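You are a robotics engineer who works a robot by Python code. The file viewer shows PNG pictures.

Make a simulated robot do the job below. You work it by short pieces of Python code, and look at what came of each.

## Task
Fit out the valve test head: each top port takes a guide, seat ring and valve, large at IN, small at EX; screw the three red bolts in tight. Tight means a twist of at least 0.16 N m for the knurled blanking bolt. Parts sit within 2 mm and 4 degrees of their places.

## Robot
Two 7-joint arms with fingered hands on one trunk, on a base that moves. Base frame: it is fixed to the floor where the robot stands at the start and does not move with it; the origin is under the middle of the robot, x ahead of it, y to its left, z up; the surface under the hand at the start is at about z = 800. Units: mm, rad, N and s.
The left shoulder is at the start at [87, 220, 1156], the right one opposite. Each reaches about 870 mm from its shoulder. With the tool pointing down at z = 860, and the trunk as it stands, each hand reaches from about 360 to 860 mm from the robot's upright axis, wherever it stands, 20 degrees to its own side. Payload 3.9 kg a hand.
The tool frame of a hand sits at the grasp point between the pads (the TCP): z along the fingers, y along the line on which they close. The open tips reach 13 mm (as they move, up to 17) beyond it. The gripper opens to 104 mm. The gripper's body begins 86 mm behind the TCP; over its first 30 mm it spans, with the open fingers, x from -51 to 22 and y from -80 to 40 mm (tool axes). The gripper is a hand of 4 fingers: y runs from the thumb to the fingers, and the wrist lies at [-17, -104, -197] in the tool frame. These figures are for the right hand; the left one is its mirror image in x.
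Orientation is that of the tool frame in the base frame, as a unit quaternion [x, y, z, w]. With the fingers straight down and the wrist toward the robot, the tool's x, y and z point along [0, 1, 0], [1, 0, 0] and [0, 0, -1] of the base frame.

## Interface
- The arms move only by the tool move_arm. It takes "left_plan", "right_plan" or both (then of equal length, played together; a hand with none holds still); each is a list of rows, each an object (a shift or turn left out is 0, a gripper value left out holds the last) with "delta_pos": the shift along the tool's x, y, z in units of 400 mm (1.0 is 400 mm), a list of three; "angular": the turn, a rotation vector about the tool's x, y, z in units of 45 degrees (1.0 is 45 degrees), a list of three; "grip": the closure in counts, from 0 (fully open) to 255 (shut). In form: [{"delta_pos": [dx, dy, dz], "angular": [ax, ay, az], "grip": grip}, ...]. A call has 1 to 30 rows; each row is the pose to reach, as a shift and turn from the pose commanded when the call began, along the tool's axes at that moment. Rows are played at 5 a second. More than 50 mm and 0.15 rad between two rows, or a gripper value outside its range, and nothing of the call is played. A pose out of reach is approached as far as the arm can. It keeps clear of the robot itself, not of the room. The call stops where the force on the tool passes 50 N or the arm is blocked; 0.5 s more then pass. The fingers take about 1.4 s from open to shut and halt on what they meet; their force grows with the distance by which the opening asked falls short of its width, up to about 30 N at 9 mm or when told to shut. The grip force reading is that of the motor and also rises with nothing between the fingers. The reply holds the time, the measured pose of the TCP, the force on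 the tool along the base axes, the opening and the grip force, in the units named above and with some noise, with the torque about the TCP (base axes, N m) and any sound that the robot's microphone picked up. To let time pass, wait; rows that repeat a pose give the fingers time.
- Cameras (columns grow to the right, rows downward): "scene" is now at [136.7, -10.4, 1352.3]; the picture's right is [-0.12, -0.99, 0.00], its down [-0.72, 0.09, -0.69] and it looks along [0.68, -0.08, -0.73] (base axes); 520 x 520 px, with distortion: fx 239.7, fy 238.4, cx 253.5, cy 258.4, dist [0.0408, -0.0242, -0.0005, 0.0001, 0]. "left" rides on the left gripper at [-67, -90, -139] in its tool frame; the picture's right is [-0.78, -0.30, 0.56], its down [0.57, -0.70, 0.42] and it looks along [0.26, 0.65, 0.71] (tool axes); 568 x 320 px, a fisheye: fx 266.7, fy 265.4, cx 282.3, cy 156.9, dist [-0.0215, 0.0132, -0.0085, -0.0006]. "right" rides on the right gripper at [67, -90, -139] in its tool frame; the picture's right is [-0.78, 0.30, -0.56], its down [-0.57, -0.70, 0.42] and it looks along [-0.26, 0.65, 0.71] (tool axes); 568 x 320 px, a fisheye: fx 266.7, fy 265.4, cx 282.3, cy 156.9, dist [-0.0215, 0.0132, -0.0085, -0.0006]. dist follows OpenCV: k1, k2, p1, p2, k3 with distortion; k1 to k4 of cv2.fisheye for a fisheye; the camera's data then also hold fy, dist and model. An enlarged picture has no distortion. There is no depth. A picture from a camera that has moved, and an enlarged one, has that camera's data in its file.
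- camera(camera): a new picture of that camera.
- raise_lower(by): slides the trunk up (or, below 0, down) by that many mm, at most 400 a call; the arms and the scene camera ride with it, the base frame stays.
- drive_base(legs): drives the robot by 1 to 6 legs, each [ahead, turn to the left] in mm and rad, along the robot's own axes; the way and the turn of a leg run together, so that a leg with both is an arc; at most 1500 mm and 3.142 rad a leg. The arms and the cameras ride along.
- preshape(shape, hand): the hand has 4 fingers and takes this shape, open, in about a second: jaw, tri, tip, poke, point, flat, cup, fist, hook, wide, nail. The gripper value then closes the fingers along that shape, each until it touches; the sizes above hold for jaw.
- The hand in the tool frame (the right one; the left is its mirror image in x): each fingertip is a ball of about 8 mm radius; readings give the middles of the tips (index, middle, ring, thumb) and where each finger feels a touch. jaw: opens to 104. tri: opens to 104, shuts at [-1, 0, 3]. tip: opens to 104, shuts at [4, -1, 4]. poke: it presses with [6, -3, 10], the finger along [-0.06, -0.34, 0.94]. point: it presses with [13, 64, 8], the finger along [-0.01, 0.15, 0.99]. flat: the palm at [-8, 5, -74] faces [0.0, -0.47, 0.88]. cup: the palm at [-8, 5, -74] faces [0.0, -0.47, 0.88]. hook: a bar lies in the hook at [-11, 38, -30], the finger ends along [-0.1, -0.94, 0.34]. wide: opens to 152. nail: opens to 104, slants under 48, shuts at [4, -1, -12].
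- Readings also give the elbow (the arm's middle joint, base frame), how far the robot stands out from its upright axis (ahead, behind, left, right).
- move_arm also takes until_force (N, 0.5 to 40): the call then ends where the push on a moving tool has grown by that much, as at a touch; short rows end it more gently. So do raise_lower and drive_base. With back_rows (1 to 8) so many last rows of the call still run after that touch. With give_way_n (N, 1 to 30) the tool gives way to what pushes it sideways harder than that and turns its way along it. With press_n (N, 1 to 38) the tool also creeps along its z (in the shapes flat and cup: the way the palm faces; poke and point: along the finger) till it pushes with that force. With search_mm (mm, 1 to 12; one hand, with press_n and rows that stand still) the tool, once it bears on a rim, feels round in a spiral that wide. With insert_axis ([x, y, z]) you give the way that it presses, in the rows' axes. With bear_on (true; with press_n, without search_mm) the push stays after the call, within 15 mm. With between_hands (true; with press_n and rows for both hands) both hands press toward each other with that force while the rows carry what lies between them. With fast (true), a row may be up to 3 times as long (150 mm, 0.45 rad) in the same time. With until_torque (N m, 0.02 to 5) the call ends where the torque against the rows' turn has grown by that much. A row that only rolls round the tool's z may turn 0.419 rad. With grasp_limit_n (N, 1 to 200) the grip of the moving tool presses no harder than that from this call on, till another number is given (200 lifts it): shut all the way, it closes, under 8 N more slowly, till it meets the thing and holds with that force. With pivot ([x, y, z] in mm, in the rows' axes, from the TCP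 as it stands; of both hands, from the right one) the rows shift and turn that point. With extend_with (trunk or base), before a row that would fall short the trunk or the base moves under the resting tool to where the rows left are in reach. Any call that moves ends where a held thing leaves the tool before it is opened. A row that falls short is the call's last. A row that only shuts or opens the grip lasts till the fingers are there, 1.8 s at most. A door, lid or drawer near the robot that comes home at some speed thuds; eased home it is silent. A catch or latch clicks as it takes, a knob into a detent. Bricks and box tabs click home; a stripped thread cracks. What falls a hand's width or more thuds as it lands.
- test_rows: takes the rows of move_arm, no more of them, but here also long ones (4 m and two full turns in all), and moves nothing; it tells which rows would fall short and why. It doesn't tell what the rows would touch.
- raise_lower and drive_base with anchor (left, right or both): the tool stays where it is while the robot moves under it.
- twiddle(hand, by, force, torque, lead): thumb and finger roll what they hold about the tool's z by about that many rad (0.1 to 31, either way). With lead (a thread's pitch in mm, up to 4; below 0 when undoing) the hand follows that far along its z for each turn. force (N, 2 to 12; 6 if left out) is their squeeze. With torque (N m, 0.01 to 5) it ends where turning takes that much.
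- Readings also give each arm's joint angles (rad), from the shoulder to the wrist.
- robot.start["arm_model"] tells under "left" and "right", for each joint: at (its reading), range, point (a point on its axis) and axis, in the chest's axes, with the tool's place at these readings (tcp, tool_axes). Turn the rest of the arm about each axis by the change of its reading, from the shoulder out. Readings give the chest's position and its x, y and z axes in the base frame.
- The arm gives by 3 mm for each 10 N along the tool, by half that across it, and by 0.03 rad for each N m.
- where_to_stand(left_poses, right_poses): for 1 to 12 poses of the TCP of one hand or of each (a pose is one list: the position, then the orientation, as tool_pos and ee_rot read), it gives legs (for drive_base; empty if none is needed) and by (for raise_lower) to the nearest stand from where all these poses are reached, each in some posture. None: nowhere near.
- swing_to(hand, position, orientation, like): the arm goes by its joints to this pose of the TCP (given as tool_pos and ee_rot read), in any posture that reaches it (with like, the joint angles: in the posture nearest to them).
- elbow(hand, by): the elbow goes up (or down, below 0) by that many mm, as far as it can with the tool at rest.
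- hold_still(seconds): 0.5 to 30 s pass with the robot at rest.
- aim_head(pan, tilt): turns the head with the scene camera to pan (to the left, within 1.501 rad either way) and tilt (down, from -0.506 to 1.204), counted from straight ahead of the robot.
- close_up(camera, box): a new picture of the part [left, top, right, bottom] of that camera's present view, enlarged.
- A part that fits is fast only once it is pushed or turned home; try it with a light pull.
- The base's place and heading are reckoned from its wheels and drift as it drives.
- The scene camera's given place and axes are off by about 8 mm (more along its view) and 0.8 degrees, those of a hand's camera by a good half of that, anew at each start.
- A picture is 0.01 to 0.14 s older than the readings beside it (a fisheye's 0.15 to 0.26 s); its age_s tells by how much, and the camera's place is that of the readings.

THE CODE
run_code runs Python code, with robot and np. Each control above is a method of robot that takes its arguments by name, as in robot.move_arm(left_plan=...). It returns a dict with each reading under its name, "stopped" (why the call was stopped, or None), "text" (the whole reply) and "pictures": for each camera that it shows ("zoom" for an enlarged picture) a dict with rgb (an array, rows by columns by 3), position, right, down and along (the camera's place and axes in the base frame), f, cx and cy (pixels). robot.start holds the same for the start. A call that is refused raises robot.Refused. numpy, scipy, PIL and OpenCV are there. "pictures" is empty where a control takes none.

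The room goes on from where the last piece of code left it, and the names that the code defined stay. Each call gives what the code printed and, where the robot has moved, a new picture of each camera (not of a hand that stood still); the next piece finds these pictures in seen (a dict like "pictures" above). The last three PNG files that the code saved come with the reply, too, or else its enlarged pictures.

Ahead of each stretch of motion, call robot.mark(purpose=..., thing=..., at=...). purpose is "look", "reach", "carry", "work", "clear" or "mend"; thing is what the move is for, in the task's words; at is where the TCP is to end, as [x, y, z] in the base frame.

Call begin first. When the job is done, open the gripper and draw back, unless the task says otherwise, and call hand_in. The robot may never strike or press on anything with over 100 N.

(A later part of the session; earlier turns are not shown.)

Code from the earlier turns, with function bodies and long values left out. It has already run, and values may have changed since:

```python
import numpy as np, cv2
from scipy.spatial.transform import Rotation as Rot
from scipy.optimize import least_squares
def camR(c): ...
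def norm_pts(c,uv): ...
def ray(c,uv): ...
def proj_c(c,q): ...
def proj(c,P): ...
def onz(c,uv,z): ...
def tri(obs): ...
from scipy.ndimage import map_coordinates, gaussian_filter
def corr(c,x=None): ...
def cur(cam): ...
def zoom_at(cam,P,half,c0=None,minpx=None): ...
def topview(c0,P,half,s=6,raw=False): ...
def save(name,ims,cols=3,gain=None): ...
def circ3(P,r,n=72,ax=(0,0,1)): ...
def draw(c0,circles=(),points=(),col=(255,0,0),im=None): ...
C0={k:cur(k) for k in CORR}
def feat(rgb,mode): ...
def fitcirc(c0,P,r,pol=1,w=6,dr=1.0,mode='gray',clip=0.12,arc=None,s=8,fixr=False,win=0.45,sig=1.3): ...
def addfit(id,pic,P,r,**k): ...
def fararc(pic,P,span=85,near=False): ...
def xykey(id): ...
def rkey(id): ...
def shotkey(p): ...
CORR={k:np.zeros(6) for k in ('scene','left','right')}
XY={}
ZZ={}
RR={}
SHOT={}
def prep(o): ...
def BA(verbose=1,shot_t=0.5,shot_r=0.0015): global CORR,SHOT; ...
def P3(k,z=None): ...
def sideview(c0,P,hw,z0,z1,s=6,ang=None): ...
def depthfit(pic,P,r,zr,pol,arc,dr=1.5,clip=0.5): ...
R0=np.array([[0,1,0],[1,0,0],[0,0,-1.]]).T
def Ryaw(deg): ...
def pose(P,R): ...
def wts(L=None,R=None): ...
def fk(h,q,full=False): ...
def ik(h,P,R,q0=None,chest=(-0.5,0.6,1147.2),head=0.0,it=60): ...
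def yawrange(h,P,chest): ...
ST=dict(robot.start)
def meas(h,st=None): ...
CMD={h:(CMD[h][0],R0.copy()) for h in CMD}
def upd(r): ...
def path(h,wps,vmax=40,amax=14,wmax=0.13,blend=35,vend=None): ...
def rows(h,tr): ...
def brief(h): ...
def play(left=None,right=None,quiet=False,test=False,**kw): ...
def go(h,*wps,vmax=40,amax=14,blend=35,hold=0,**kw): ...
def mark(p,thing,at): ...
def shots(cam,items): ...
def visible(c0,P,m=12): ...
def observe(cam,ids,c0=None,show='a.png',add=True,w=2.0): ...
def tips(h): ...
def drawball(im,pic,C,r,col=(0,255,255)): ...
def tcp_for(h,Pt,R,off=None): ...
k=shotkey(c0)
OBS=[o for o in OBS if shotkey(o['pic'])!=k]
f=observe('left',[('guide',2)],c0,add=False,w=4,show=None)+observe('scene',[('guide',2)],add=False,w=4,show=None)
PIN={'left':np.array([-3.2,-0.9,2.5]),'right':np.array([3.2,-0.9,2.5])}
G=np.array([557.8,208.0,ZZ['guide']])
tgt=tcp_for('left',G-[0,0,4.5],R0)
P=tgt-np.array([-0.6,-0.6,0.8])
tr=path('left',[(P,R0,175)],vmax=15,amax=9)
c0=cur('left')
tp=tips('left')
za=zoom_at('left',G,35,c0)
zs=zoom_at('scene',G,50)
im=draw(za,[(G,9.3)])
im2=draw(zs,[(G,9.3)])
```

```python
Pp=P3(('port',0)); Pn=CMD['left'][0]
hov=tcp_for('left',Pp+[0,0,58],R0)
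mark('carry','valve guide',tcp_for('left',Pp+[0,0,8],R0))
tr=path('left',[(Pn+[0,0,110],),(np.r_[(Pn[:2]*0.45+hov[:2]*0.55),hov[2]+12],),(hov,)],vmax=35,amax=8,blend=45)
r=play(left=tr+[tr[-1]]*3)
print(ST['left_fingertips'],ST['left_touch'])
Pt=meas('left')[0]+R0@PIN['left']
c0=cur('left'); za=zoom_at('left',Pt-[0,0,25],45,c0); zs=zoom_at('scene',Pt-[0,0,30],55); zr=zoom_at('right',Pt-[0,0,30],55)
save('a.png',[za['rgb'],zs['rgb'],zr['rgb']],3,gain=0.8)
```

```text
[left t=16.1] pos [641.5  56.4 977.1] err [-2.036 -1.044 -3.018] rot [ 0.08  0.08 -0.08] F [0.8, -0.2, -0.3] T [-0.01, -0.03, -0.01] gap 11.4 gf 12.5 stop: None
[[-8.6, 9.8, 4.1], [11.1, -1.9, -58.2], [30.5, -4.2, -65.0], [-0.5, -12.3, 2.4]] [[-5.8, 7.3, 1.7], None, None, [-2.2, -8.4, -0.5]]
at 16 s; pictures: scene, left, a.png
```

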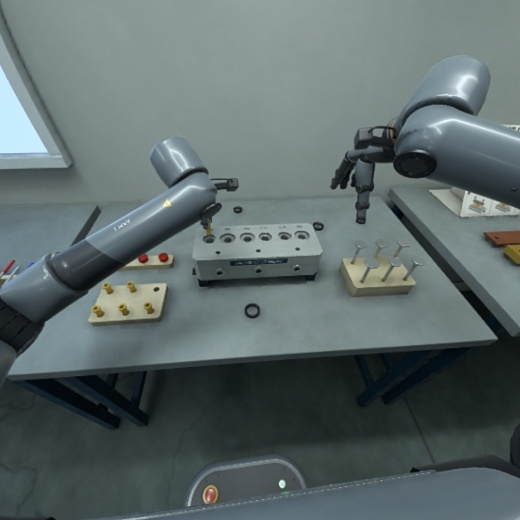

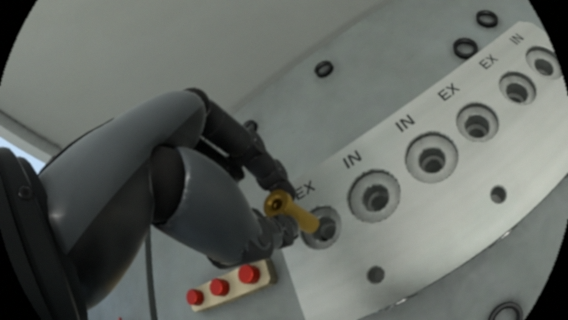

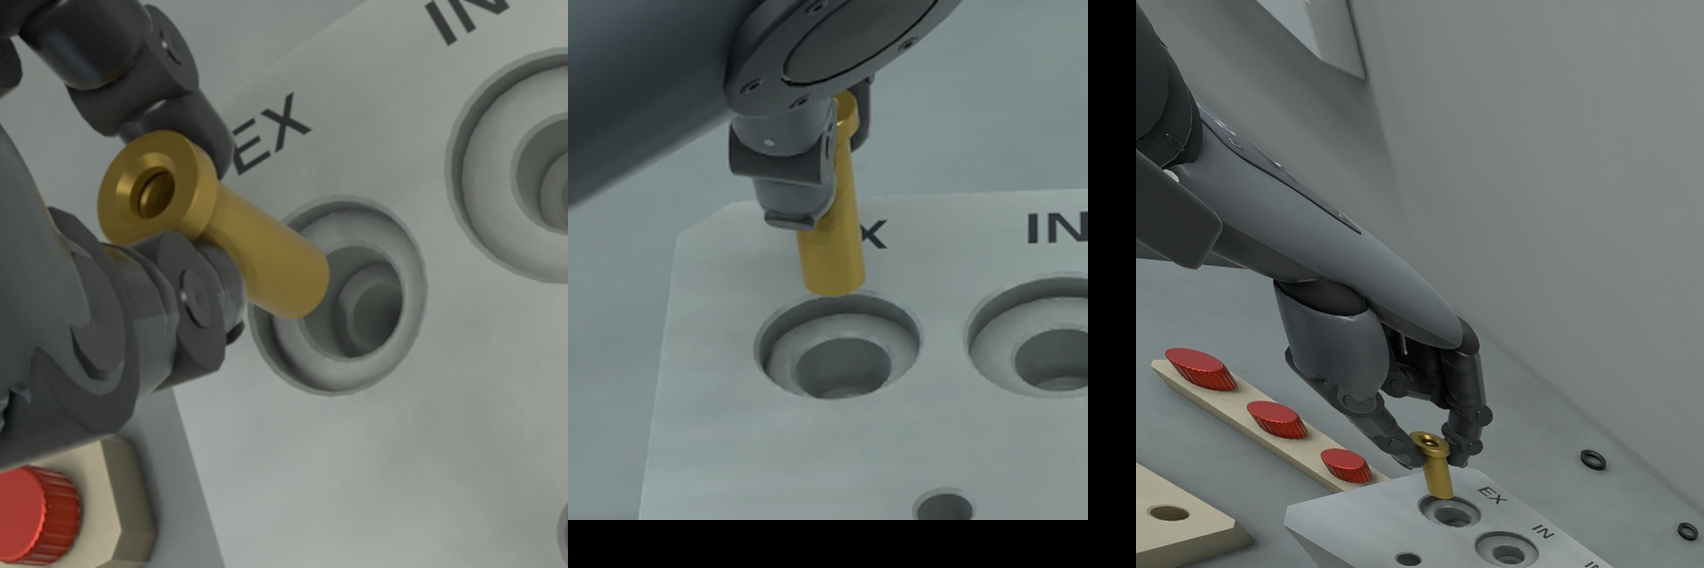

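```python
def corr(c,x=None):
    if x is None: x=CORR[c['cam']]+SHOT.get(shotkey(c),0)
    R=camR(c); U,_,Vt=np.linalg.svd(R); R=U@Vt
    R2=R@Rot.from_rotvec(x[:3]).as_matrix()
    d=dict(c); d['position']=c['position']+R@x[3:]; d['right'],d['down'],d['along']=R2.T
    return d
def axis_of(x): u=np.array([x[3],x[4],-1.]); return u/np.linalg.norm(u)
def samples(x,model,cp):
    """x: top centre(3), slope(2), extra length. returns points, tangents, outward, spec index"""
    T=x[:3]; u=axis_of(x); out=[]
    for k,m in enumerate(model):
        dl=x[5] if m.get('end') else 0
        if m['t']=='side':
            for s in np.linspace(m['s'][0],m['s'][1],m.get('n',12)):
                C=T+u*s; v=cp-C; v=v-u*(v@u); L=np.linalg.norm(v); v/=L; n=np.cross(u,v); sn=m['r']/L; cs=np.sqrt(1-sn*sn)
                for sg in (1,-1):
                    o=sg*n*cs+v*sn; out.append(np.r_[C+m['r']*o,u,o,k])
        else:
            C=T+u*(m['s']+dl); v=cp-C; v=v-u*(v@u); v/=np.linalg.norm(v); n=np.cross(u,v)
            a0,a1={'all':(0,350),'near':(-m.get('span',75),m.get('span',75)),'far':(180-m.get('span',80),180+m.get('span',80))}[m['arc']]
            for a in np.radians(np.linspace(a0,a1,m.get('n',24))):
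                o=v*np.cos(a)+n*np.sin(a); out.append(np.r_[C+m['r']*o,np.cross(u,o),o,k])
    out=np.array(out); return out[:,:3],out[:,3:6],out[:,6:9],out[:,9].astype(int)
def fitrev(pics,model,x0,wins=(4,2.5,1.2,0.7,0.5),prior=(5,5,5,0.15,0.15,0.01),show='a.png',gain=0.8):
    x=np.array(x0,float); x0=x.copy(); cs=[corr(p) for p in pics]; F=[{} for p in pics]
    for w in wins:
        data=[]
        for p,c,Fm in zip(pics,cs,F):
            P,Tn,O,K=samples(x,model,c['position']); uv=proj(c,P); t=proj(c,P+Tn*0.2)-uv; t/=np.linalg.norm(t,axis=1)[:,None]
            n=np.c_[-t[:,1],t[:,0]]; n*=np.sign(((proj(c,P+O*0.2)-uv)*n).sum(1))[:,None]
            sc=c['f']/((P-c['position'])@c['along'])   # px per mm
            ts=np.arange(-w,w+1e-6,0.04); E=np.zeros(len(P)); Wt=np.zeros(len(P)); H,Wd=p['rgb'].shape[:2]
            for i in range(len(P)):
                m=model[K[i]]; md=m.get('mode','gray')
                if not(3<uv[i,0]<Wd-3 and 3<uv[i,1]<H-3): continue
                if md not in Fm: Fm[md]=gaussian_filter(feat(p['rgb'],md),1.0)
                pr=0
                for dt in (-1.5,0,1.5):
                    q=uv[i]+dt*t[i]+np.outer(ts*sc[i],n[i]); pr=pr+map_coordinates(Fm[md],q[:,::-1].T,order=1,mode='nearest')/3
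                g=np.gradient(pr,0.04); g=np.abs(g) if m.get('pol',0)==0 else g*m['pol']
                gw=np.minimum(g,m.get('cap',1e9))*np.exp(-0.5*(ts/w)**2)+1e-3*g; j=gw.argmax()
                while 0<j<len(ts)-1 and max(g[j-1],g[j+1])>g[j]: j+=1 if g[j+1]>g[j-1] else -1
                if 0<j<len(ts)-1 and g[j]>m.get('thr',0.1): E[i]=ts[j]; Wt[i]=m.get('w',1)
            dist=np.linalg.norm(x[:3]-c['position'])
            data.append((uv+n*(E*sc)[:,None],n,sc,Wt/(0.08+dist*0.0003)))
        def res(y):
            o=[]
            for c,(q,n,sc,Wt) in zip(cs,data):
                P=samples(y,model,c['position'])[0]; o.append(((proj(c,P)-q)*n).sum(1)/sc*Wt)
            return np.concatenate(o)
        fs=max(1.0,w*1.2)
        def res2(y):
            e=res(y); return np.r_[np.sign(e)*fs*np.sqrt(np.log1p((e/fs)**2))*0.5,(y-x0)/prior]
        sol=least_squares(res2,x,x_scale=[1,1,1,.02,.02,1],max_nfev=15); x=sol.x
    e=res(x); ims=[]; k=0; stats=[]
    for p,c,(q,n,sc,Wt) in zip(pics,cs,data):
        im=(255*(p['rgb']/255.)**gain).astype('u1').copy(); uv=proj(c,samples(x,model,c['position'])[0]); ee=e[k:k+len(q)]; k+=len(q)
        good=(Wt>0)&(np.abs(ee)<1.5); stats.append(f"{good.sum()}/{len(q)}")
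        for a,g in zip(uv,good): cv2.circle(im,(int(round(a[0]*16)),int(round(a[1]*16))),20,(0,255,0) if g else (255,0,0),-1,cv2.LINE_AA,4)
        ims.append(im)
    if show: save(show,ims,3)
    sd=np.sqrt(np.diag(np.linalg.pinv(sol.jac.T@sol.jac)))
    return x,sd,stats,ims
GM=[dict(t='circ',s=0,r=5.7,arc='all',pol=0,thr=0.15,cap=0.5),
    dict(t='circ',s=0.3,r=9.5,arc='far',mode='yel',pol=-1,thr=0.4),
    dict(t='side',s=(1,4.5),r=9.5,n=3,mode='yel',pol=-1,thr=0.4),
    dict(t='side',s=(18,42),r=7.0,n=14,mode='yel',pol=-1,thr=0.4),
    dict(t='circ',s=44.3,r=7.0,arc='near',mode='yel',pol=-1,thr=0.4,end=True,n=16)]
observe('left',[('port',1),('port',2),('port',3),('hole',0),('hole',1),('ring',2),('ring',3),('bolt',2)],c0,show='b.png')
BA(1,shot_t=0.7,shot_r=0.002)
print(SHOT[shotkey(c0)])
zr=zoom_at('right',Pt-[0,0,20],35)
x,sd,stats,_=fitrev([za,zs,zr],GM,np.r_[Pt+[0,0,9],0,0,0],prior=(5,5,5,.15,.15,6))
print(x,sd,stats); print('end',x[:3]+axis_of(x)*(45+x[5]),'port',P3(('port',0)),'tcp',meas('left')[0])
```

```text
left ('port', 1) d [0.21 0.92] dr 0.19 n 72
left ('port', 2) d [0.13 0.65] dr 0.22 n 72
left ('port', 3) d [0.13 0.37] dr 0.19 n 72
left ('hole', 0) d [-0.07  0.9 ] dr 0.11 n 72
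left ('hole', 1) d [-0.26  0.96] dr 0.4 n 55
left ('ring', 2) d [2.59 0.47] dr 0.0 n 72
left ('ring', 3) d [ 1.14 -0.45] dr 0.03 n 72
left ('bolt', 2) d [0.13 1.93] dr -0.04 n 56
cost 48.8 nobs 79
scene [ 0.988  0.215 -0.946] [-4.144  1.388 -7.252] sd [0.126 0.163 0.167] [2.279 1.774 2.837]
left [-0.067  0.414 -0.003] [2.556 0.993 8.466] sd [0.123 0.113 0.137] [1.881 1.926 1.869]
right [-0.037 -0.172  0.059] [0.424 0.171 1.685] sd [0.138 0.139 0.152] [1.88  1.963 2.056]
{'bolt': (836.7, 0.75), 'guide': (849.92, 0.66), 'hole': (918.16, 0.74), 'port': (919.41, 0.75), 'ring': (808.4, 0.79), 'ringb': (799.88, 0.79), 'valve': (920.25, 0.95)}
{('bolt', ''): 13.1, ('guide', ''): 9.33, ('hole', ''): 5.95, ('port', 'EX'): 19.17, ('port', 'IN'): 22.17, ('ring', 'EX'): 17.69, ('ring', 'IN'): 20.88, ('ringb', 'EX'): 17.76, ('ringb', 'IN'): 20.94, ('valve', 'EX'): 14.66, ('valve', 'IN'): 17.73}
  bad scene ('ring', 0) [ 0.367 -0.183  0.243] -0.14
[-0.002  0.001  0.001  0.491 -0.373  0.468]
[639.804  50.861 984.793  -0.044   0.036  -1.417] [0.164 0.181 0.184 0.006 0.005 0.301] ['31/98', '40/98', '47/98']
end [637.891  52.406 941.279] port [642.593  54.01  919.41 ] tcp [641.5  56.4 977.1]
at 16 s; pictures: b.png, a.png
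```

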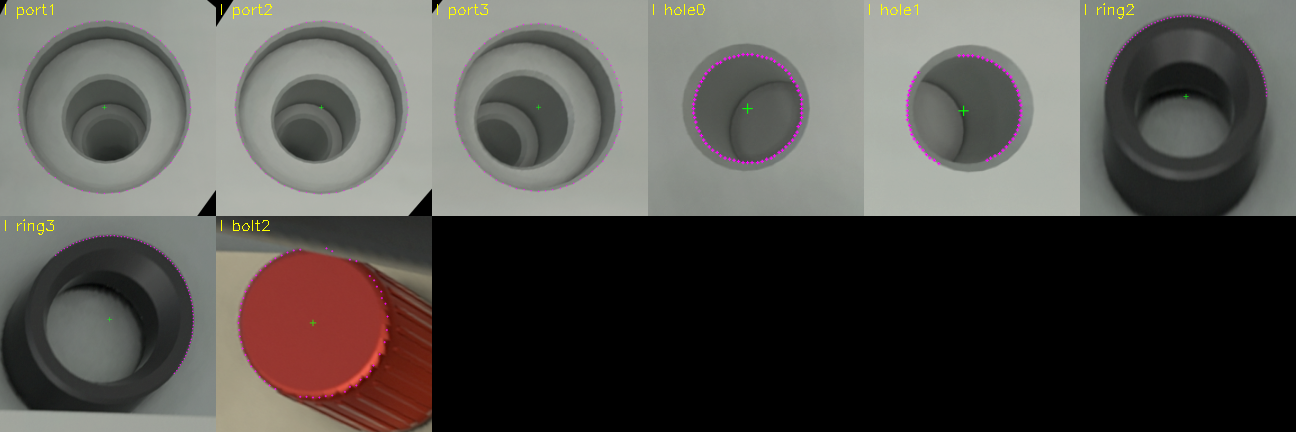

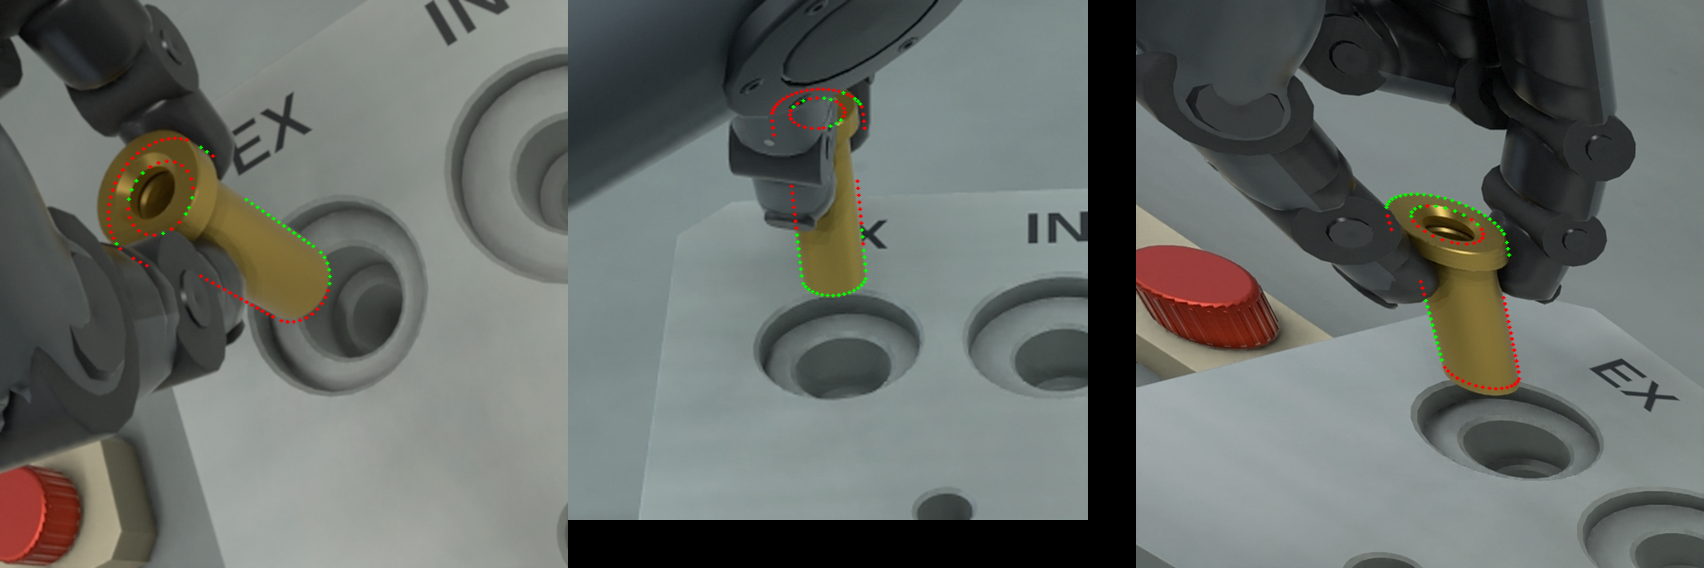

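```python
observe('right',[('port',0),('port',2),('port',3),('port',5),('hole',0),('hole',2)],show=None)
observe('scene',[('hole',0),('hole',1),('hole',2),('port',2)],show=None)
BA(0,shot_t=0.7,shot_r=0.002)
T,e=tri([(corr(za),(152,189)),(corr(zr),(310,228))]); print(T,e)
for m in GM:
    if m['r']==7.0: m['r']=6.8
for pics in ([za],[zr],[za,zr],[za,zs,zr]):
    x,sd,stats,_=fitrev(pics,GM,np.r_[T,-0.03,0.02,0],prior=(5,5,5,.15,.15,6 if len(pics)>1 else 1))
    print(x,sd,stats,'end',x[:3]+axis_of(x)*(45+x[5]))
print('port',P3(('port',0)),'tcp',meas('left')[0])
```

```text
right ('port', 0) d [-2.25 -1.75] dr -0.02 n 61
right ('port', 2) d [-2.11 -1.2 ] dr -0.05 n 72
right ('port', 3) d [-2.13 -1.07] dr -0.02 n 72
right ('port', 5) d [-2.01 -0.77] dr -0.02 n 72
right ('hole', 0) d [-1.88 -1.53] dr -0.01 n 72
right ('hole', 2) d [-1.87 -0.8 ] dr -0.01 n 70
scene ('hole', 0) d [-0.34  0.03] dr -0.08 n 72
scene ('hole', 1) d [-0.52  0.07] dr -0.09 n 72
scene ('hole', 2) d [-0.71  0.25] dr -0.1 n 72
scene ('port', 2) d [-0.75  0.16] dr -0.02 n 61
[640.281  50.885 985.892] [0.4, 0.4]
[642.601  52.463 984.544  -0.099  -0.005  -0.29 ] [0.541 0.373 0.727 0.01  0.006 0.673] ['75/98'] end [638.184  52.254 940.054]
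[641.65   52.237 985.573  -0.085  -0.001   0.125] [0.982 1.32  1.281 0.009 0.011 0.53 ] ['85/98'] end [637.846  52.197 940.609]
[641.308  51.675 986.06   -0.082   0.004  -0.045] [0.181 0.181 0.194 0.006 0.006 0.32 ] ['74/98', '85/98'] end [637.648  51.864 941.255]
[641.513  51.922 985.806  -0.083   0.002   0.018] [0.145 0.133 0.148 0.005 0.004 0.217] ['69/98', '50/98', '86/98'] end [637.797  52.02  940.941]
port [642.295  53.887 919.414] tcp [641.5  56.4 977.1]
at 16 s; pictures: a.png
```

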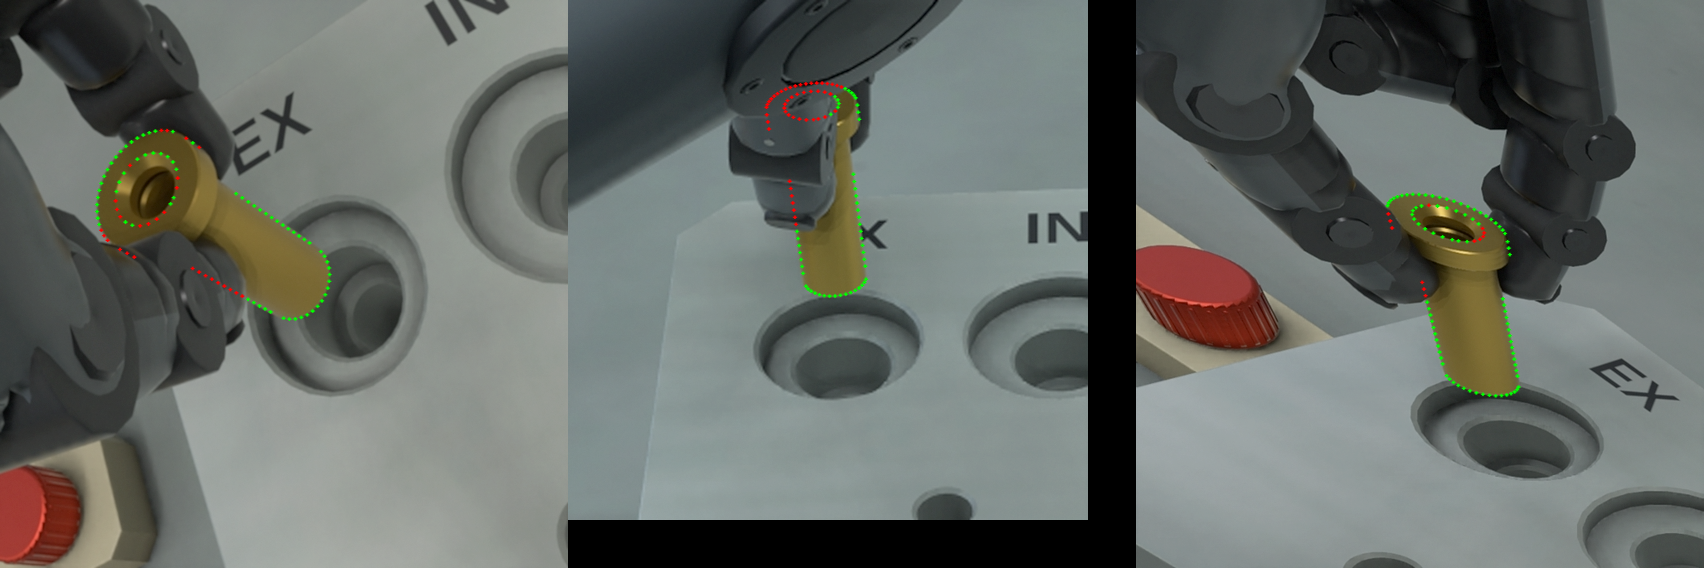

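```python
def rot_between(a,b):
    a=a/np.linalg.norm(a); b=b/np.linalg.norm(b); v=np.cross(a,b); s=np.linalg.norm(v)
    return np.eye(3) if s<1e-9 else Rot.from_rotvec(v/s*np.arctan2(s,a@b)).as_matrix()
HELD={}
def sethold(h,x):
    P,_=meas(h); R=CMD[h][1]
    HELD[h]=dict(top=R.T@(x[:3]-P),ax=R.T@axis_of(x)); print('held',HELD[h])
def heldx(h):
    P,_=meas(h); R=CMD[h][1]; u=R@HELD[h]['ax']
    return np.r_[P+R@HELD[h]['top'],u[0]/-u[2],u[1]/-u[2],0]
def terr(h): return meas(h)[0]-CMD[h][0]
def upright(h,R=None):
    R=CMD[h][1] if R is None else R
    return rot_between(R@HELD[h]['ax'],np.array([0,0,-1.]))@R
def tcp_held(h,end,L,R):
    return np.array(end,float)-R@(HELD[h]['top']+HELD[h]['ax']*L)
sethold('left',x)
R1=upright('left'); Pp=P3(('port',0)); e=terr('left')
A=tcp_held('left',Pp+[0,0,6],45,R1)-e; B=tcp_held('left',Pp-[0,0,12],45,R1)-e
go('left',(A,R1),(B,R1),vmax=12,amax=8,blend=6,hold=3)
def look_guide(h,port,others=('right','scene'),L=45,show='a.png'):
    c0=cur(h); x0=heldx(h)
    ids=[('port',j) for j in range(6) if j!=port and abs(j-port)<=2 and j>port]+[('hole',j) for j in range(3) if abs(XY['hole',j][1]-XY['port',port][1])<140]
    observe(h,ids,c0,show=None)
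    BA(0,shot_t=0.7,shot_r=0.003)
    mid=x0[:3]+axis_of(x0)*L*0.5
    pics=[zoom_at(h,mid,40,c0)]+[zoom_at(c,mid,35) for c in others]
    return pics,x0
pics,x0=look_guide('left',0)
GM2=[m for m in GM if not m.get('end')]
x,sd,stats,_=fitrev(pics,GM2,x0,wins=(2.5,1.2,0.7,0.5))
print(x0,x,sd,stats,'end',x[:3]+axis_of(x)*45,'port',P3(('port',0)))
```

```text
held {'top': array([-4.478,  0.013, -8.706]), 'ax': array([ 0.002, -0.083,  0.997])}
[left t=17.8] pos [641.9  59.3 946.2] err [-3.136 -0.09  -0.545] rot [0.2  0.12 0.09] F [0.2, 0.7, -0.3] T [-0.01, -0.02, -0.01] gap 11.4 gf 12.0 stop: None
left ('port', 1) d [-0.45  1.75] dr -0.24 n 72
left ('port', 2) d [-0.19  2.36] dr -0.23 n 72
left ('hole', 0) d [0.16 1.17] dr -0.03 n 72
left ('hole', 1) d [0.49 2.29] dr -0.05 n 62
[641.194  54.841 954.887  -0.      0.      0.   ] [642.126  55.167 953.419  -0.021  -0.013   0.   ] [0.237 0.185 0.262 0.009 0.007 0.01 ] ['62/82', '22/82', '0/82'] end [641.173  54.598 908.433] port [643.003  54.363 919.348]
at 18 s; pictures: scene, left, a.png
```

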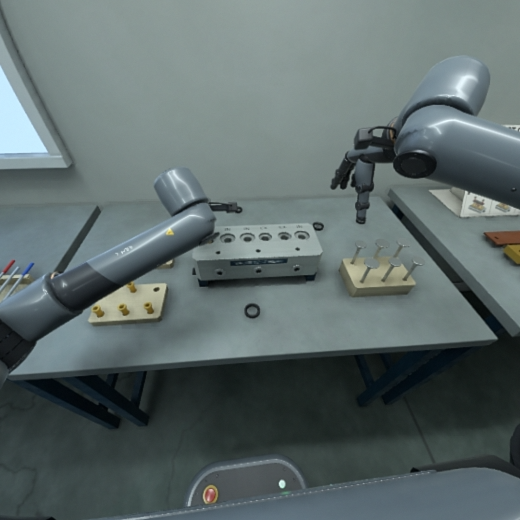

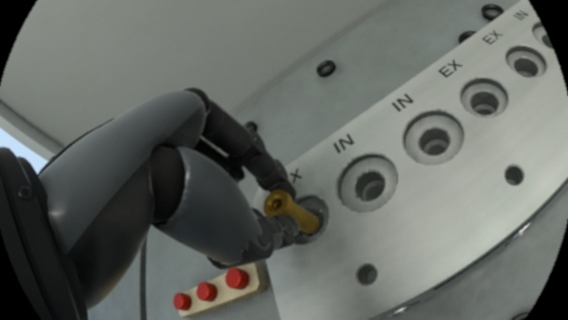

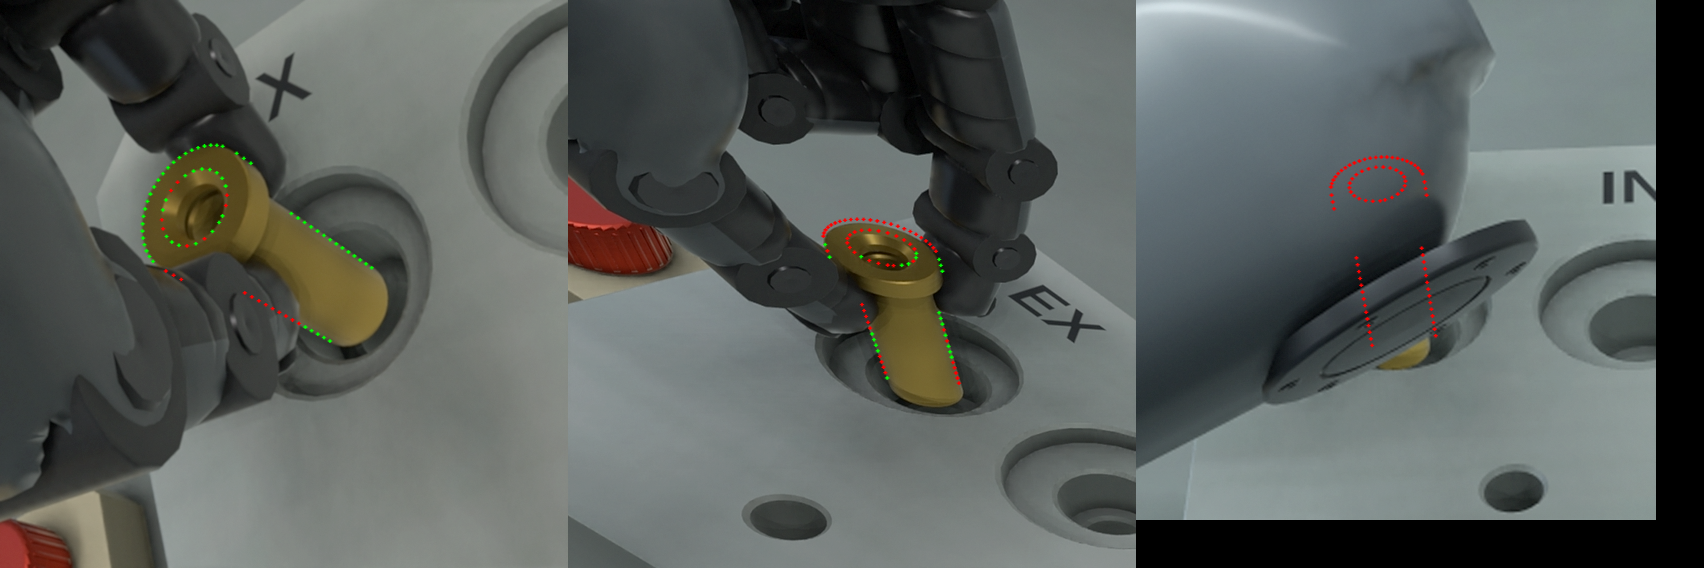

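```python
def register(cam,ids,c0=None,show=None,w=3.5,st=0.8,sr=0.004,verbose=True,keep=True):
    c0=c0 or cur(cam); key=shotkey(c0); SHOT.pop(key,None)
    import io,contextlib
    with contextlib.redirect_stdout(io.StringIO()):
        fs=observe(cam,ids,c0,show=show,add=False,w=w)
    fs=[f for f in fs if f['n']>=40]
    if not fs: print(cam,'no features'); return c0
    for f in fs: prep(f)
    def raw(x):
        cx=CORR[cam]+x; o=[]
        for f in fs:
            R2=f['R']@Rot.from_rotvec(cx[:3]).as_matrix(); p=f['pic']['position']+f['R']@cx[3:]
            v=P3(xykey(f['id']),ZZ[f['id'][0]])-p; L=np.linalg.norm(v)
            o.append(np.r_[(v/L-R2@f['dc'])*L,0.7*(RR[rkey(f['id'])]/L-f['rho'])*L]/(0.06+L*0.0002)*(1 if f['id'][0] in('port','hole') else 0.5))
        return np.array(o)
    sol=least_squares(lambda x:np.r_[raw(x).ravel(),x[:3]/sr,x[3:]/st],np.zeros(6),x_scale=[.002]*3+[1]*3,loss='soft_l1',f_scale=2)
    SHOT[key]=sol.x; e=np.linalg.norm(raw(sol.x),axis=1)
    if verbose: print(' reg',cam,np.degrees(sol.x[:3]).round(2),sol.x[3:].round(1),{f['id'][0][0]+str(f['id'][1]):round(float(v),1) for f,v in zip(fs,e)})
    if keep: OBS.extend([f for f,v in zip(fs,e) if v<4])
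    return c0
cr=register('right',[('port',1),('port',2),('port',3),('port',5),('hole',0),('hole',2)])
mid=x[:3]+axis_of(x)*22
pics=[pics[0],zoom_at('right',mid,35,cr)]
x,sd,stats,_=fitrev(pics,GM,x,wins=(2.5,1.2,0.7,0.5))
print(x,sd,stats,'end',x[:3]+axis_of(x)*45,'port',P3(('port',0)))
print(cr['position'],cr['along'],cr['right'],C0['right']['along'],C0['right']['right'])
```

```text
reg right [0.11 0.   0.05] [ 0.1 -0.3  0. ] {'p1': 0.2, 'p2': 0.2, 'p3': 0.2, 'p5': 0.1, 'h0': 0.3, 'h2': 0.2}
[642.367  55.299 953.143  -0.006  -0.002  -0.   ] [0.159 0.147 0.179 0.003 0.003 0.01 ] ['73/98', '75/98'] end [642.092  55.216 908.144] port [643.003  54.363 919.348]
[ 460.6 -189.2 1226.4] [ 0.648 -0.265 -0.714] [ 0.296 -0.776  0.556] [ 0.649 -0.265 -0.713] [ 0.295 -0.777  0.557]
at 18 s; pictures: a.png
```

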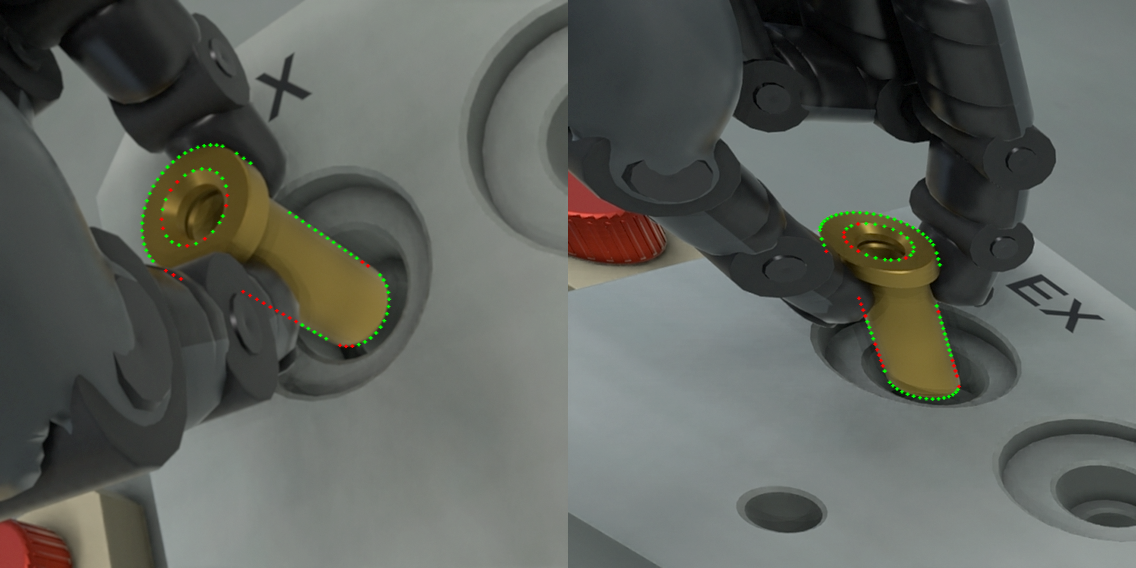

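```python
Pp=P3(('port',0)); end=x[:3]+axis_of(x)*45; d=Pp-end; P,R1=CMD['left']
tr=[(P+[d[0],d[1],-dz],R1,255) for dz in (2,5,8,10.5,12.5,14.5)]
r=play(left=tr+[tr[-1]],until_force=4)
print(ST['left_fingertips'],ST['left_touch'])
cr=register('right',[('port',1),('port',2),('port',3),('port',5),('hole',0),('hole',2)])
c0=register('left',[('port',1),('port',2),('hole',0),('hole',1)])
x0=x+np.r_[d[0],d[1],meas('left')[0][2]-946.2,0,0,0]; mid=x0[:3]+axis_of(x0)*15
pics=[zoom_at('left',mid,35,c0),zoom_at('right',mid,35,cr)]
GM3=[GM[0],GM[1],GM[2],dict(GM[3],s=(16,28))]
x,sd,stats,_=fitrev(pics,GM3,x0,wins=(2.5,1.2,0.7,0.5))
print(x,sd,stats,'end',x[:3]+axis_of(x)*45,'port',Pp)
```

```text
[left t=19.4] pos [644.7  58.5 932.4] err [-1.246 -0.037  0.155] rot [0.2  0.12 0.09] F [-0.1, -0.4, -0.2] T [0.01, 0.03, 0.01] gap 11.4 gf 11.9 stop: None
[[-8.6, 9.8, 4.1], [11.1, -1.9, -58.2], [30.5, -4.2, -65.0], [-0.5, -12.3, 2.4]] [[-5.9, 7.1, 2.2], None, None, [-1.6, -8.5, 0.5]]
 reg right [ 0.23 -0.14  0.07] [-0.4 -0.4  0.2] {'p1': 2.2, 'p2': 0.4, 'p3': 0.4, 'p5': 0.4, 'h0': 1.0, 'h2': 0.3}
 reg left [ 0.13 -0.04 -0.09] [ 0.3 -0.3 -0.2] {'p1': 0.4, 'p2': 0.4, 'h0': 0.6, 'h1': 0.4}
[643.167  53.32  940.501  -0.022  -0.011  -0.   ] [0.182 0.156 0.209 0.009 0.007 0.01 ] ['58/82', '52/82'] end [642.196  52.829 895.515] port [643.003  54.363 919.348]
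at 19 s; pictures: scene, left, a.png
```

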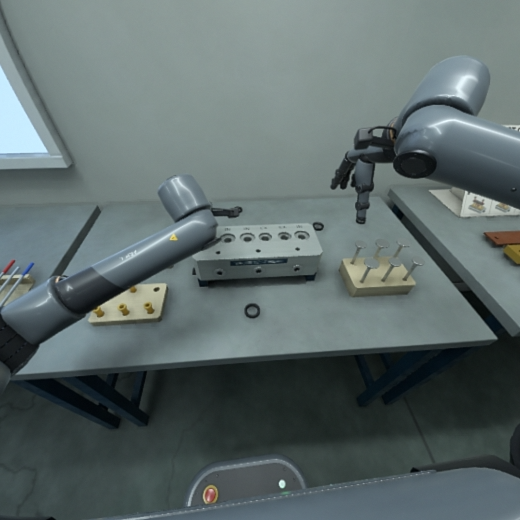

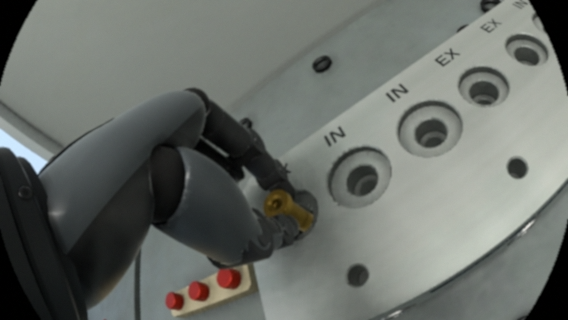

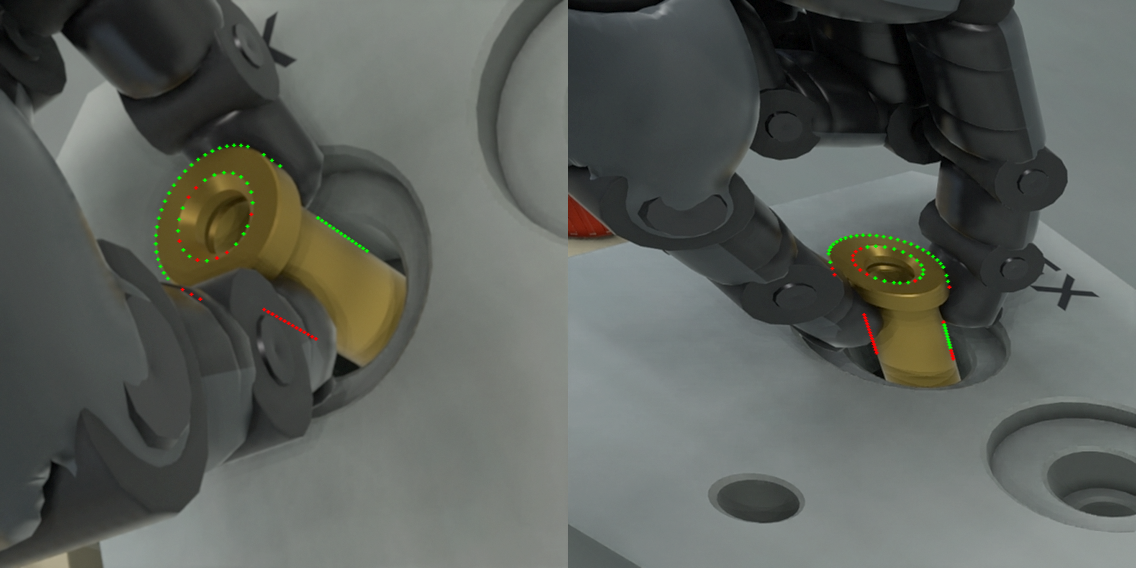

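```python
P,R1=CMD['left']
tr=[(P+[0,0.3,-dz],R1,255) for dz in (1.5,3)]
r=play(left=tr+[tr[-1]],until_force=3)
print(ST['left_fingertips'],ST['left_touch'])
```

```text
[left t=20.2] pos [644.8  58.7 929. ] err [-1.146 -0.137 -0.245] rot [ 0.21  0.12 -0.07] F [-0.8, 0.3, -1.0] T [0.05, -0.05, 0.0] gap 11.4 gf 11.6 stop: None
[[-8.6, 9.8, 4.1], [11.1, -1.9, -58.2], [30.5, -4.2, -65.0], [-0.5, -12.3, 2.4]] [[-6.3, 6.7, 0.6], None, None, [-1.5, -7.7, -0.2]]
at 20 s; pictures: scene, left
```

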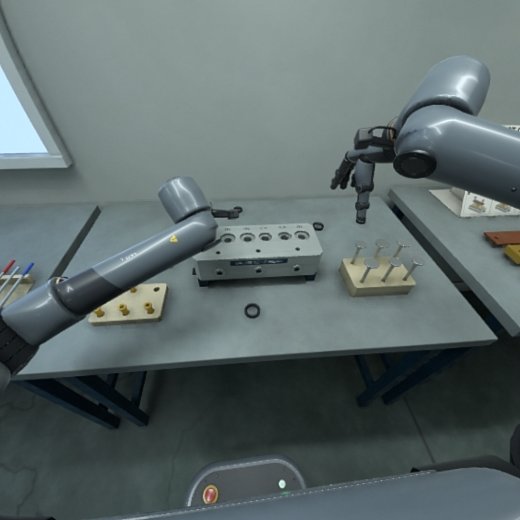

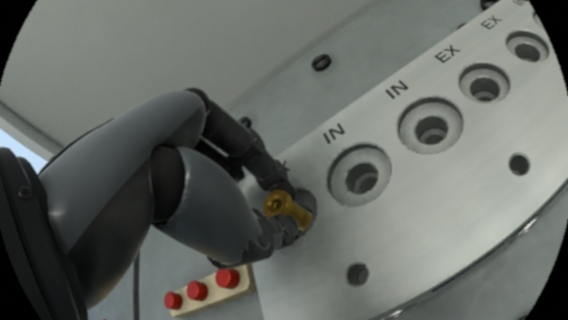

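```python
P,R1=CMD['left']
mark('clear','valve guide',P+[0,0,50])
tr=[(P+[0,0,0.5],R1,212),(P+[0,0,2.5],R1,195),(P+[0,0,4.5],R1,180),(P+[0,0,7],R1,175),(P+[0,0,14],R1,172),(P+[0,0,26],R1,172),(P+[0,0,40],R1,172),(P+[0,0,48],R1,172)]
r=play(left=tr+[tr[-1]]*2); print(r['text'][-400:])
Pp=P3(('port',0))
cr=register('right',[('port',1),('port',2),('port',3),('port',5),('hole',0),('hole',2)])
c0=register('left',[('port',1),('port',2),('hole',0),('hole',1)])
pics=[zoom_at('left',Pp-[0,0,8],25,c0),zoom_at('right',Pp-[0,0,8],25,cr)]
save('a.png',[draw(p,[(Pp-[0,0,17],9.5),(Pp-[0,0,17],5.7)]) for p in pics],gain=0.7)
```

```text
[left t=23.0] pos [645.4  58.2 977.8] err [-0.546 -0.637  0.555] rot [0.2  0.12 0.09] F [0.1, -0.2, -0.1] T [0.02, 0.02, -0.02] gap 33.1 gf 0.1 stop: None
0.658, 2.236, 1.319, -1.307, 0.97]
right_elbow: [183.9, -493.6, 1202.2]
left joints allow a turn about the tool's z of: [2.443, -2.269]
trunk travel left (down, up): [-600.0, 340.0]
robot x, y, heading: [3.4, 0.7, 0.001]
stands out: [692.0, 235.0, 409.0, 561.0]
chest position: [-0.5, 0.6, 1147.5]
chest axes: [[1.0, 0.0, -0.0002], [0.0, 1.0, 0.0], [0.0002, 0.0, 1.0]]
head pan, tilt: [-0.119, 0.815]
 reg right [ 0.2  -0.11  0.08] [-0.5 -0.5  0.3] {'p1': 0.2, 'p2': 0.3, 'p3': 0.2, 'p5': 0.3, 'h0': 0.1, 'h2': 0.2}
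 reg left [ 0.05  0.02 -0.05] [-0.1 -0.3 -0.7] {'p1': 0.4, 'p2': 0.3, 'h0': 0.5, 'h1': 0.2}
at 23 s; pictures: scene, left, a.png
```

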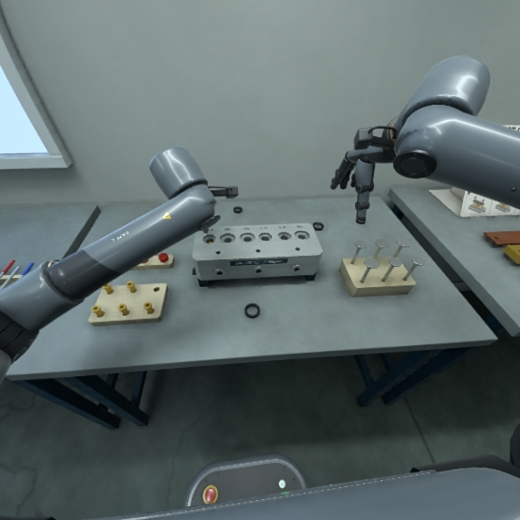

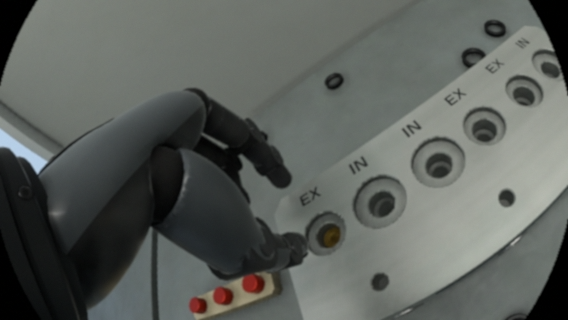

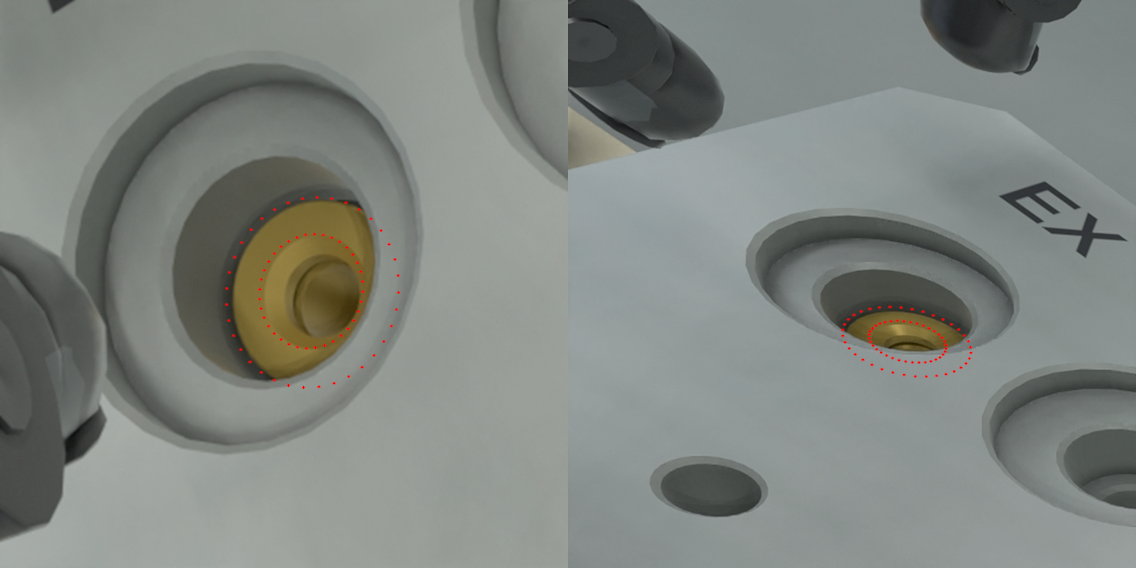

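```python
def Rz(d): return Rot.from_euler('z',d,degrees=True).as_matrix()
HG=dict(top=np.array([-4.2,-0.1,-8.0]),ax=np.array([0.0,-0.08,0.997])); HG['ax']/=np.linalg.norm(HG['ax'])
RG=rot_between(R0@HG['ax'],np.array([0,0,-1.]))@R0
def find_top(h,P,r,c0=None,**k):
    pic=zoom_at(h,P,r+14,c0); f=fitcirc(pic,P,r,**k); return f
def pick_guide(i,via=()):
    h='left'; G=P3(('guide',i)); tgt=G+[0,0,1.0]-RG@HG['top']
    mark('reach','valve guide',tgt)
    go(h,*via,(tgt+[0,0,75],RG,172),(tgt+[0,0,32],RG,172),vmax=42,amax=14,blend=45,hold=3)
    c0=cur(h); f=find_top(h,G,5.7,c0,pol=1,w=4,dr=0.3,clip=0.2)
    d=f['P']-G; print('guide seen',d,f['r'],f['n'])
    assert f['n']>35 and np.linalg.norm(d)<4.5
    tgt=tgt+d; P=tgt-terr(h)*[1,1,0.3]
    tr=path(h,[(P,RG,178)],vmax=15,amax=9)
    play(left=tr+[(P,RG,188),(P,RG,255)],grasp_limit_n=12)
    print('tgt',tgt,ST['left_fingertips'][0],ST['left_fingertips'][3],ST['left_touch'])
    assert 9<ST['left_finger_gap']<15
    HELD[h]=dict(HG)
    return f
def port_ids(cam,port,c0):
    c=corr(c0); out=[]
    if cam=='left': cand=[('port',j) for j in (port+1,port+2) if j<6]+[('hole',j) for j in range(3) if -150<XY['hole',j][1]-XY['port',port][1]<10]
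    else: cand=[('port',j) for j in range(6) if j!=port and j>port-3]+[('hole',j) for j in range(3)]
    return [k for k in cand if visible(c0,P3(k),22)]
def see_held(h,port,model,L,others=('right',),wins=(4,2.5,1.2,0.7,0.5),half=None,ids=None,show='a.png',prior=(4,4,4,.12,.12,.01)):
    x0=heldx(h); mid=x0[:3]+axis_of(x0)*L*0.5; pics=[]
    for cam in (h,)+tuple(others):
        c0=cur(cam); register(cam,(ids or {}).get(cam) or port_ids(cam,port,c0),c0)
        pics.append(zoom_at(cam,mid,half or (L*0.5+14),c0))
    x,sd,stats,ims=fitrev(pics,model,x0,wins=wins,show=show,prior=prior)
    end=x[:3]+axis_of(x)*L
    print(' part',x,'moved',(x-x0)[:5],stats,'end-port',end-P3(('port',port)))
    return x,stats
def carry_guide(port,yaw):
    h='left'; R=Rz(yaw)@RG; Pp=P3(('port',port)); Pn=CMD[h][0]
    hov=tcp_held(h,Pp+[0,0,12],45,R)
    mark('carry','valve guide',tcp_held(h,Pp-[0,0,27],45,R))
    d=hov-Pn; d[2]=0; u=d/np.linalg.norm(d)
    tr=path(h,[(np.r_[Pn[:2],965],),(np.r_[Pn[:2]+u[:2]*70,hov[2]+22],),(hov-u*25+[0,0,18],R),(hov,R)],vmax=40,amax=9,blend=45)
    play(left=tr+[tr[-1]]*3)
    assert ST['left_finger_gap']>8 and not ST['stopped']
    x,stats=see_held(h,port,GM,45); sethold(h,x); return x
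f=pick_guide(5,via=[(np.array([600,135,985.]),RG,172)])
x=carry_guide(1,0)
```

```text
[left t=25.7] pos [489.4 211.5 874. ] err [ 0.447 -1.917 -0.943] rot [ 0.08 -0.03  0.08] F [-0.5, 0.2, 0.7] T [0.01, -0.02, -0.02] gap 33.1 gf 0.2 stop: None
guide seen [-0.196 -0.678  0.   ] 5.642448277119765 61
[left t=28.7] pos [488.3 212.9 842. ] err [-0.01  -1.755 -1.226] rot [ 0.   -0.11 -0.08] F [2.2, -1.4, -0.5] T [0.0, -0.03, 0.01] gap 8.1 gf 11.8 stop: None
tgt [488.757 212.738 842.943] [-7.9, 11.1, 3.8] [2.0, -12.8, 2.3] [[-5.9, 4.7, 3.1], None, None, [-1.4, -7.6, 1.4]]
Traceback (most recent call last):
  File "code38", line 44, in <module>
    f=pick_guide(5,via=[(np.array([600,135,985.]),RG,172)])
  File "code38", line 18, in pick_guide
    assert 9<ST['left_finger_gap']<15
           ^^^^^^^^^^^^^^^^^^^^^^^^^^
AssertionError
at 29 s; pictures: scene, left, 239_zoom.png
```

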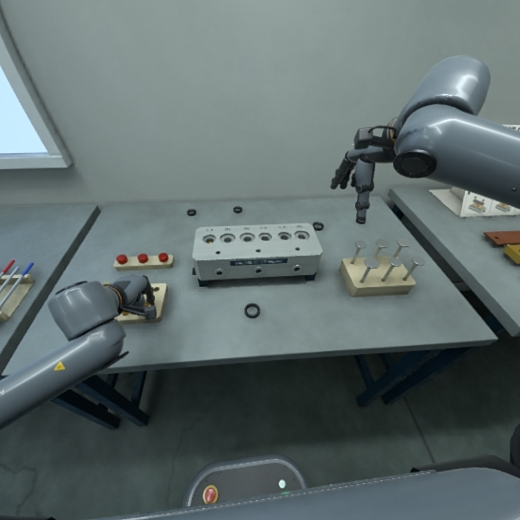

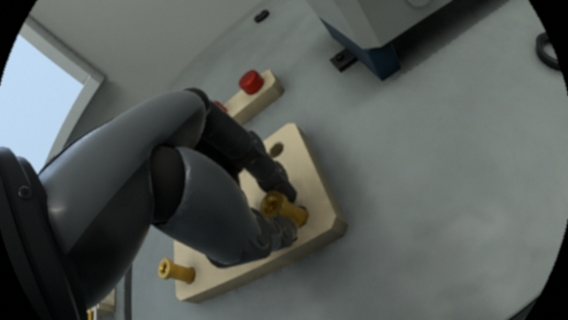

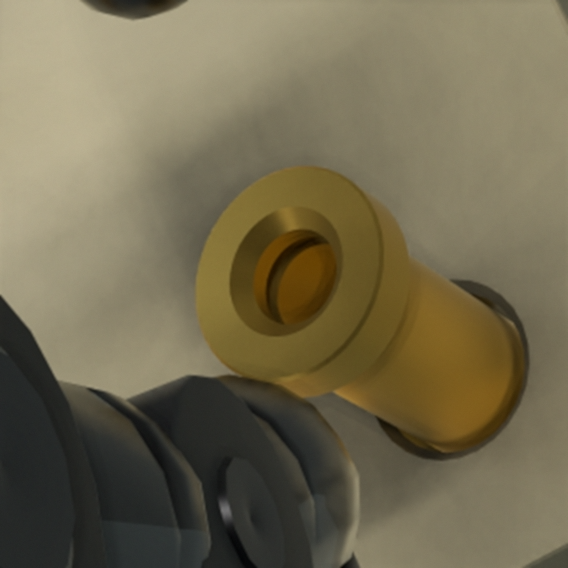

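```python
HELD['left']=dict(HG)
def carry_guide(port,yaw,right=None):
    h='left'; R=Rz(yaw)@RG; Pp=P3(('port',port)); Pn=CMD[h][0]
    hov=tcp_held(h,Pp+[0,0,12],45,R)
    mark('carry','valve guide',tcp_held(h,Pp-[0,0,27],45,R))
    d=hov-Pn; d[2]=0; u=d/np.linalg.norm(d)
    tr=path(h,[(np.r_[Pn[:2],965],),(np.r_[Pn[:2]+u[:2]*70,hov[2]+22],),(hov-u*25+[0,0,18],R),(hov,R)],vmax=40,amax=9,blend=45)
    play(left=tr+[tr[-1]]*3,right=right)
    assert ST['left_finger_gap']>6 and not ST['stopped']
    x,stats=see_held(h,port,GM,45); sethold(h,x); return x
x=carry_guide(1,0)
```

```text
[left t=32.4] pos [641.3   9.1 967.6] err [-1.014  0.611 -0.782] rot [ 0.08 -0.03  0.08] F [-0.4, -0.2, 0.0] T [-0.02, -0.01, 0.0] gap 8.3 gf 11.9 stop: None
 reg left [-0.06 -0.07 -0.12] [ 0.5 -0.7  1.2] {'p2': 1.5, 'p3': 1.3, 'h1': 3.4}
 reg right [ 0.16 -0.08  0.09] [-0.8 -0.8 -0.1] {'p0': 1.5, 'p2': 0.5, 'p3': 0.2, 'p4': 0.3, 'p5': 0.2, 'h0': 0.8, 'h1': 0.8, 'h2': 0.4}
 part [639.649   5.946 977.473   0.003  -0.045  -0.   ] moved [-0.911  1.046  1.907  0.003 -0.045] ['60/98', '77/98'] end-port [-1.793 -0.383 13.171]
held {'top': array([-3.154, -0.856, -9.973]), 'ax': array([-0.045, -0.077,  0.996])}
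at 32 s; pictures: scene, left, a.png
```

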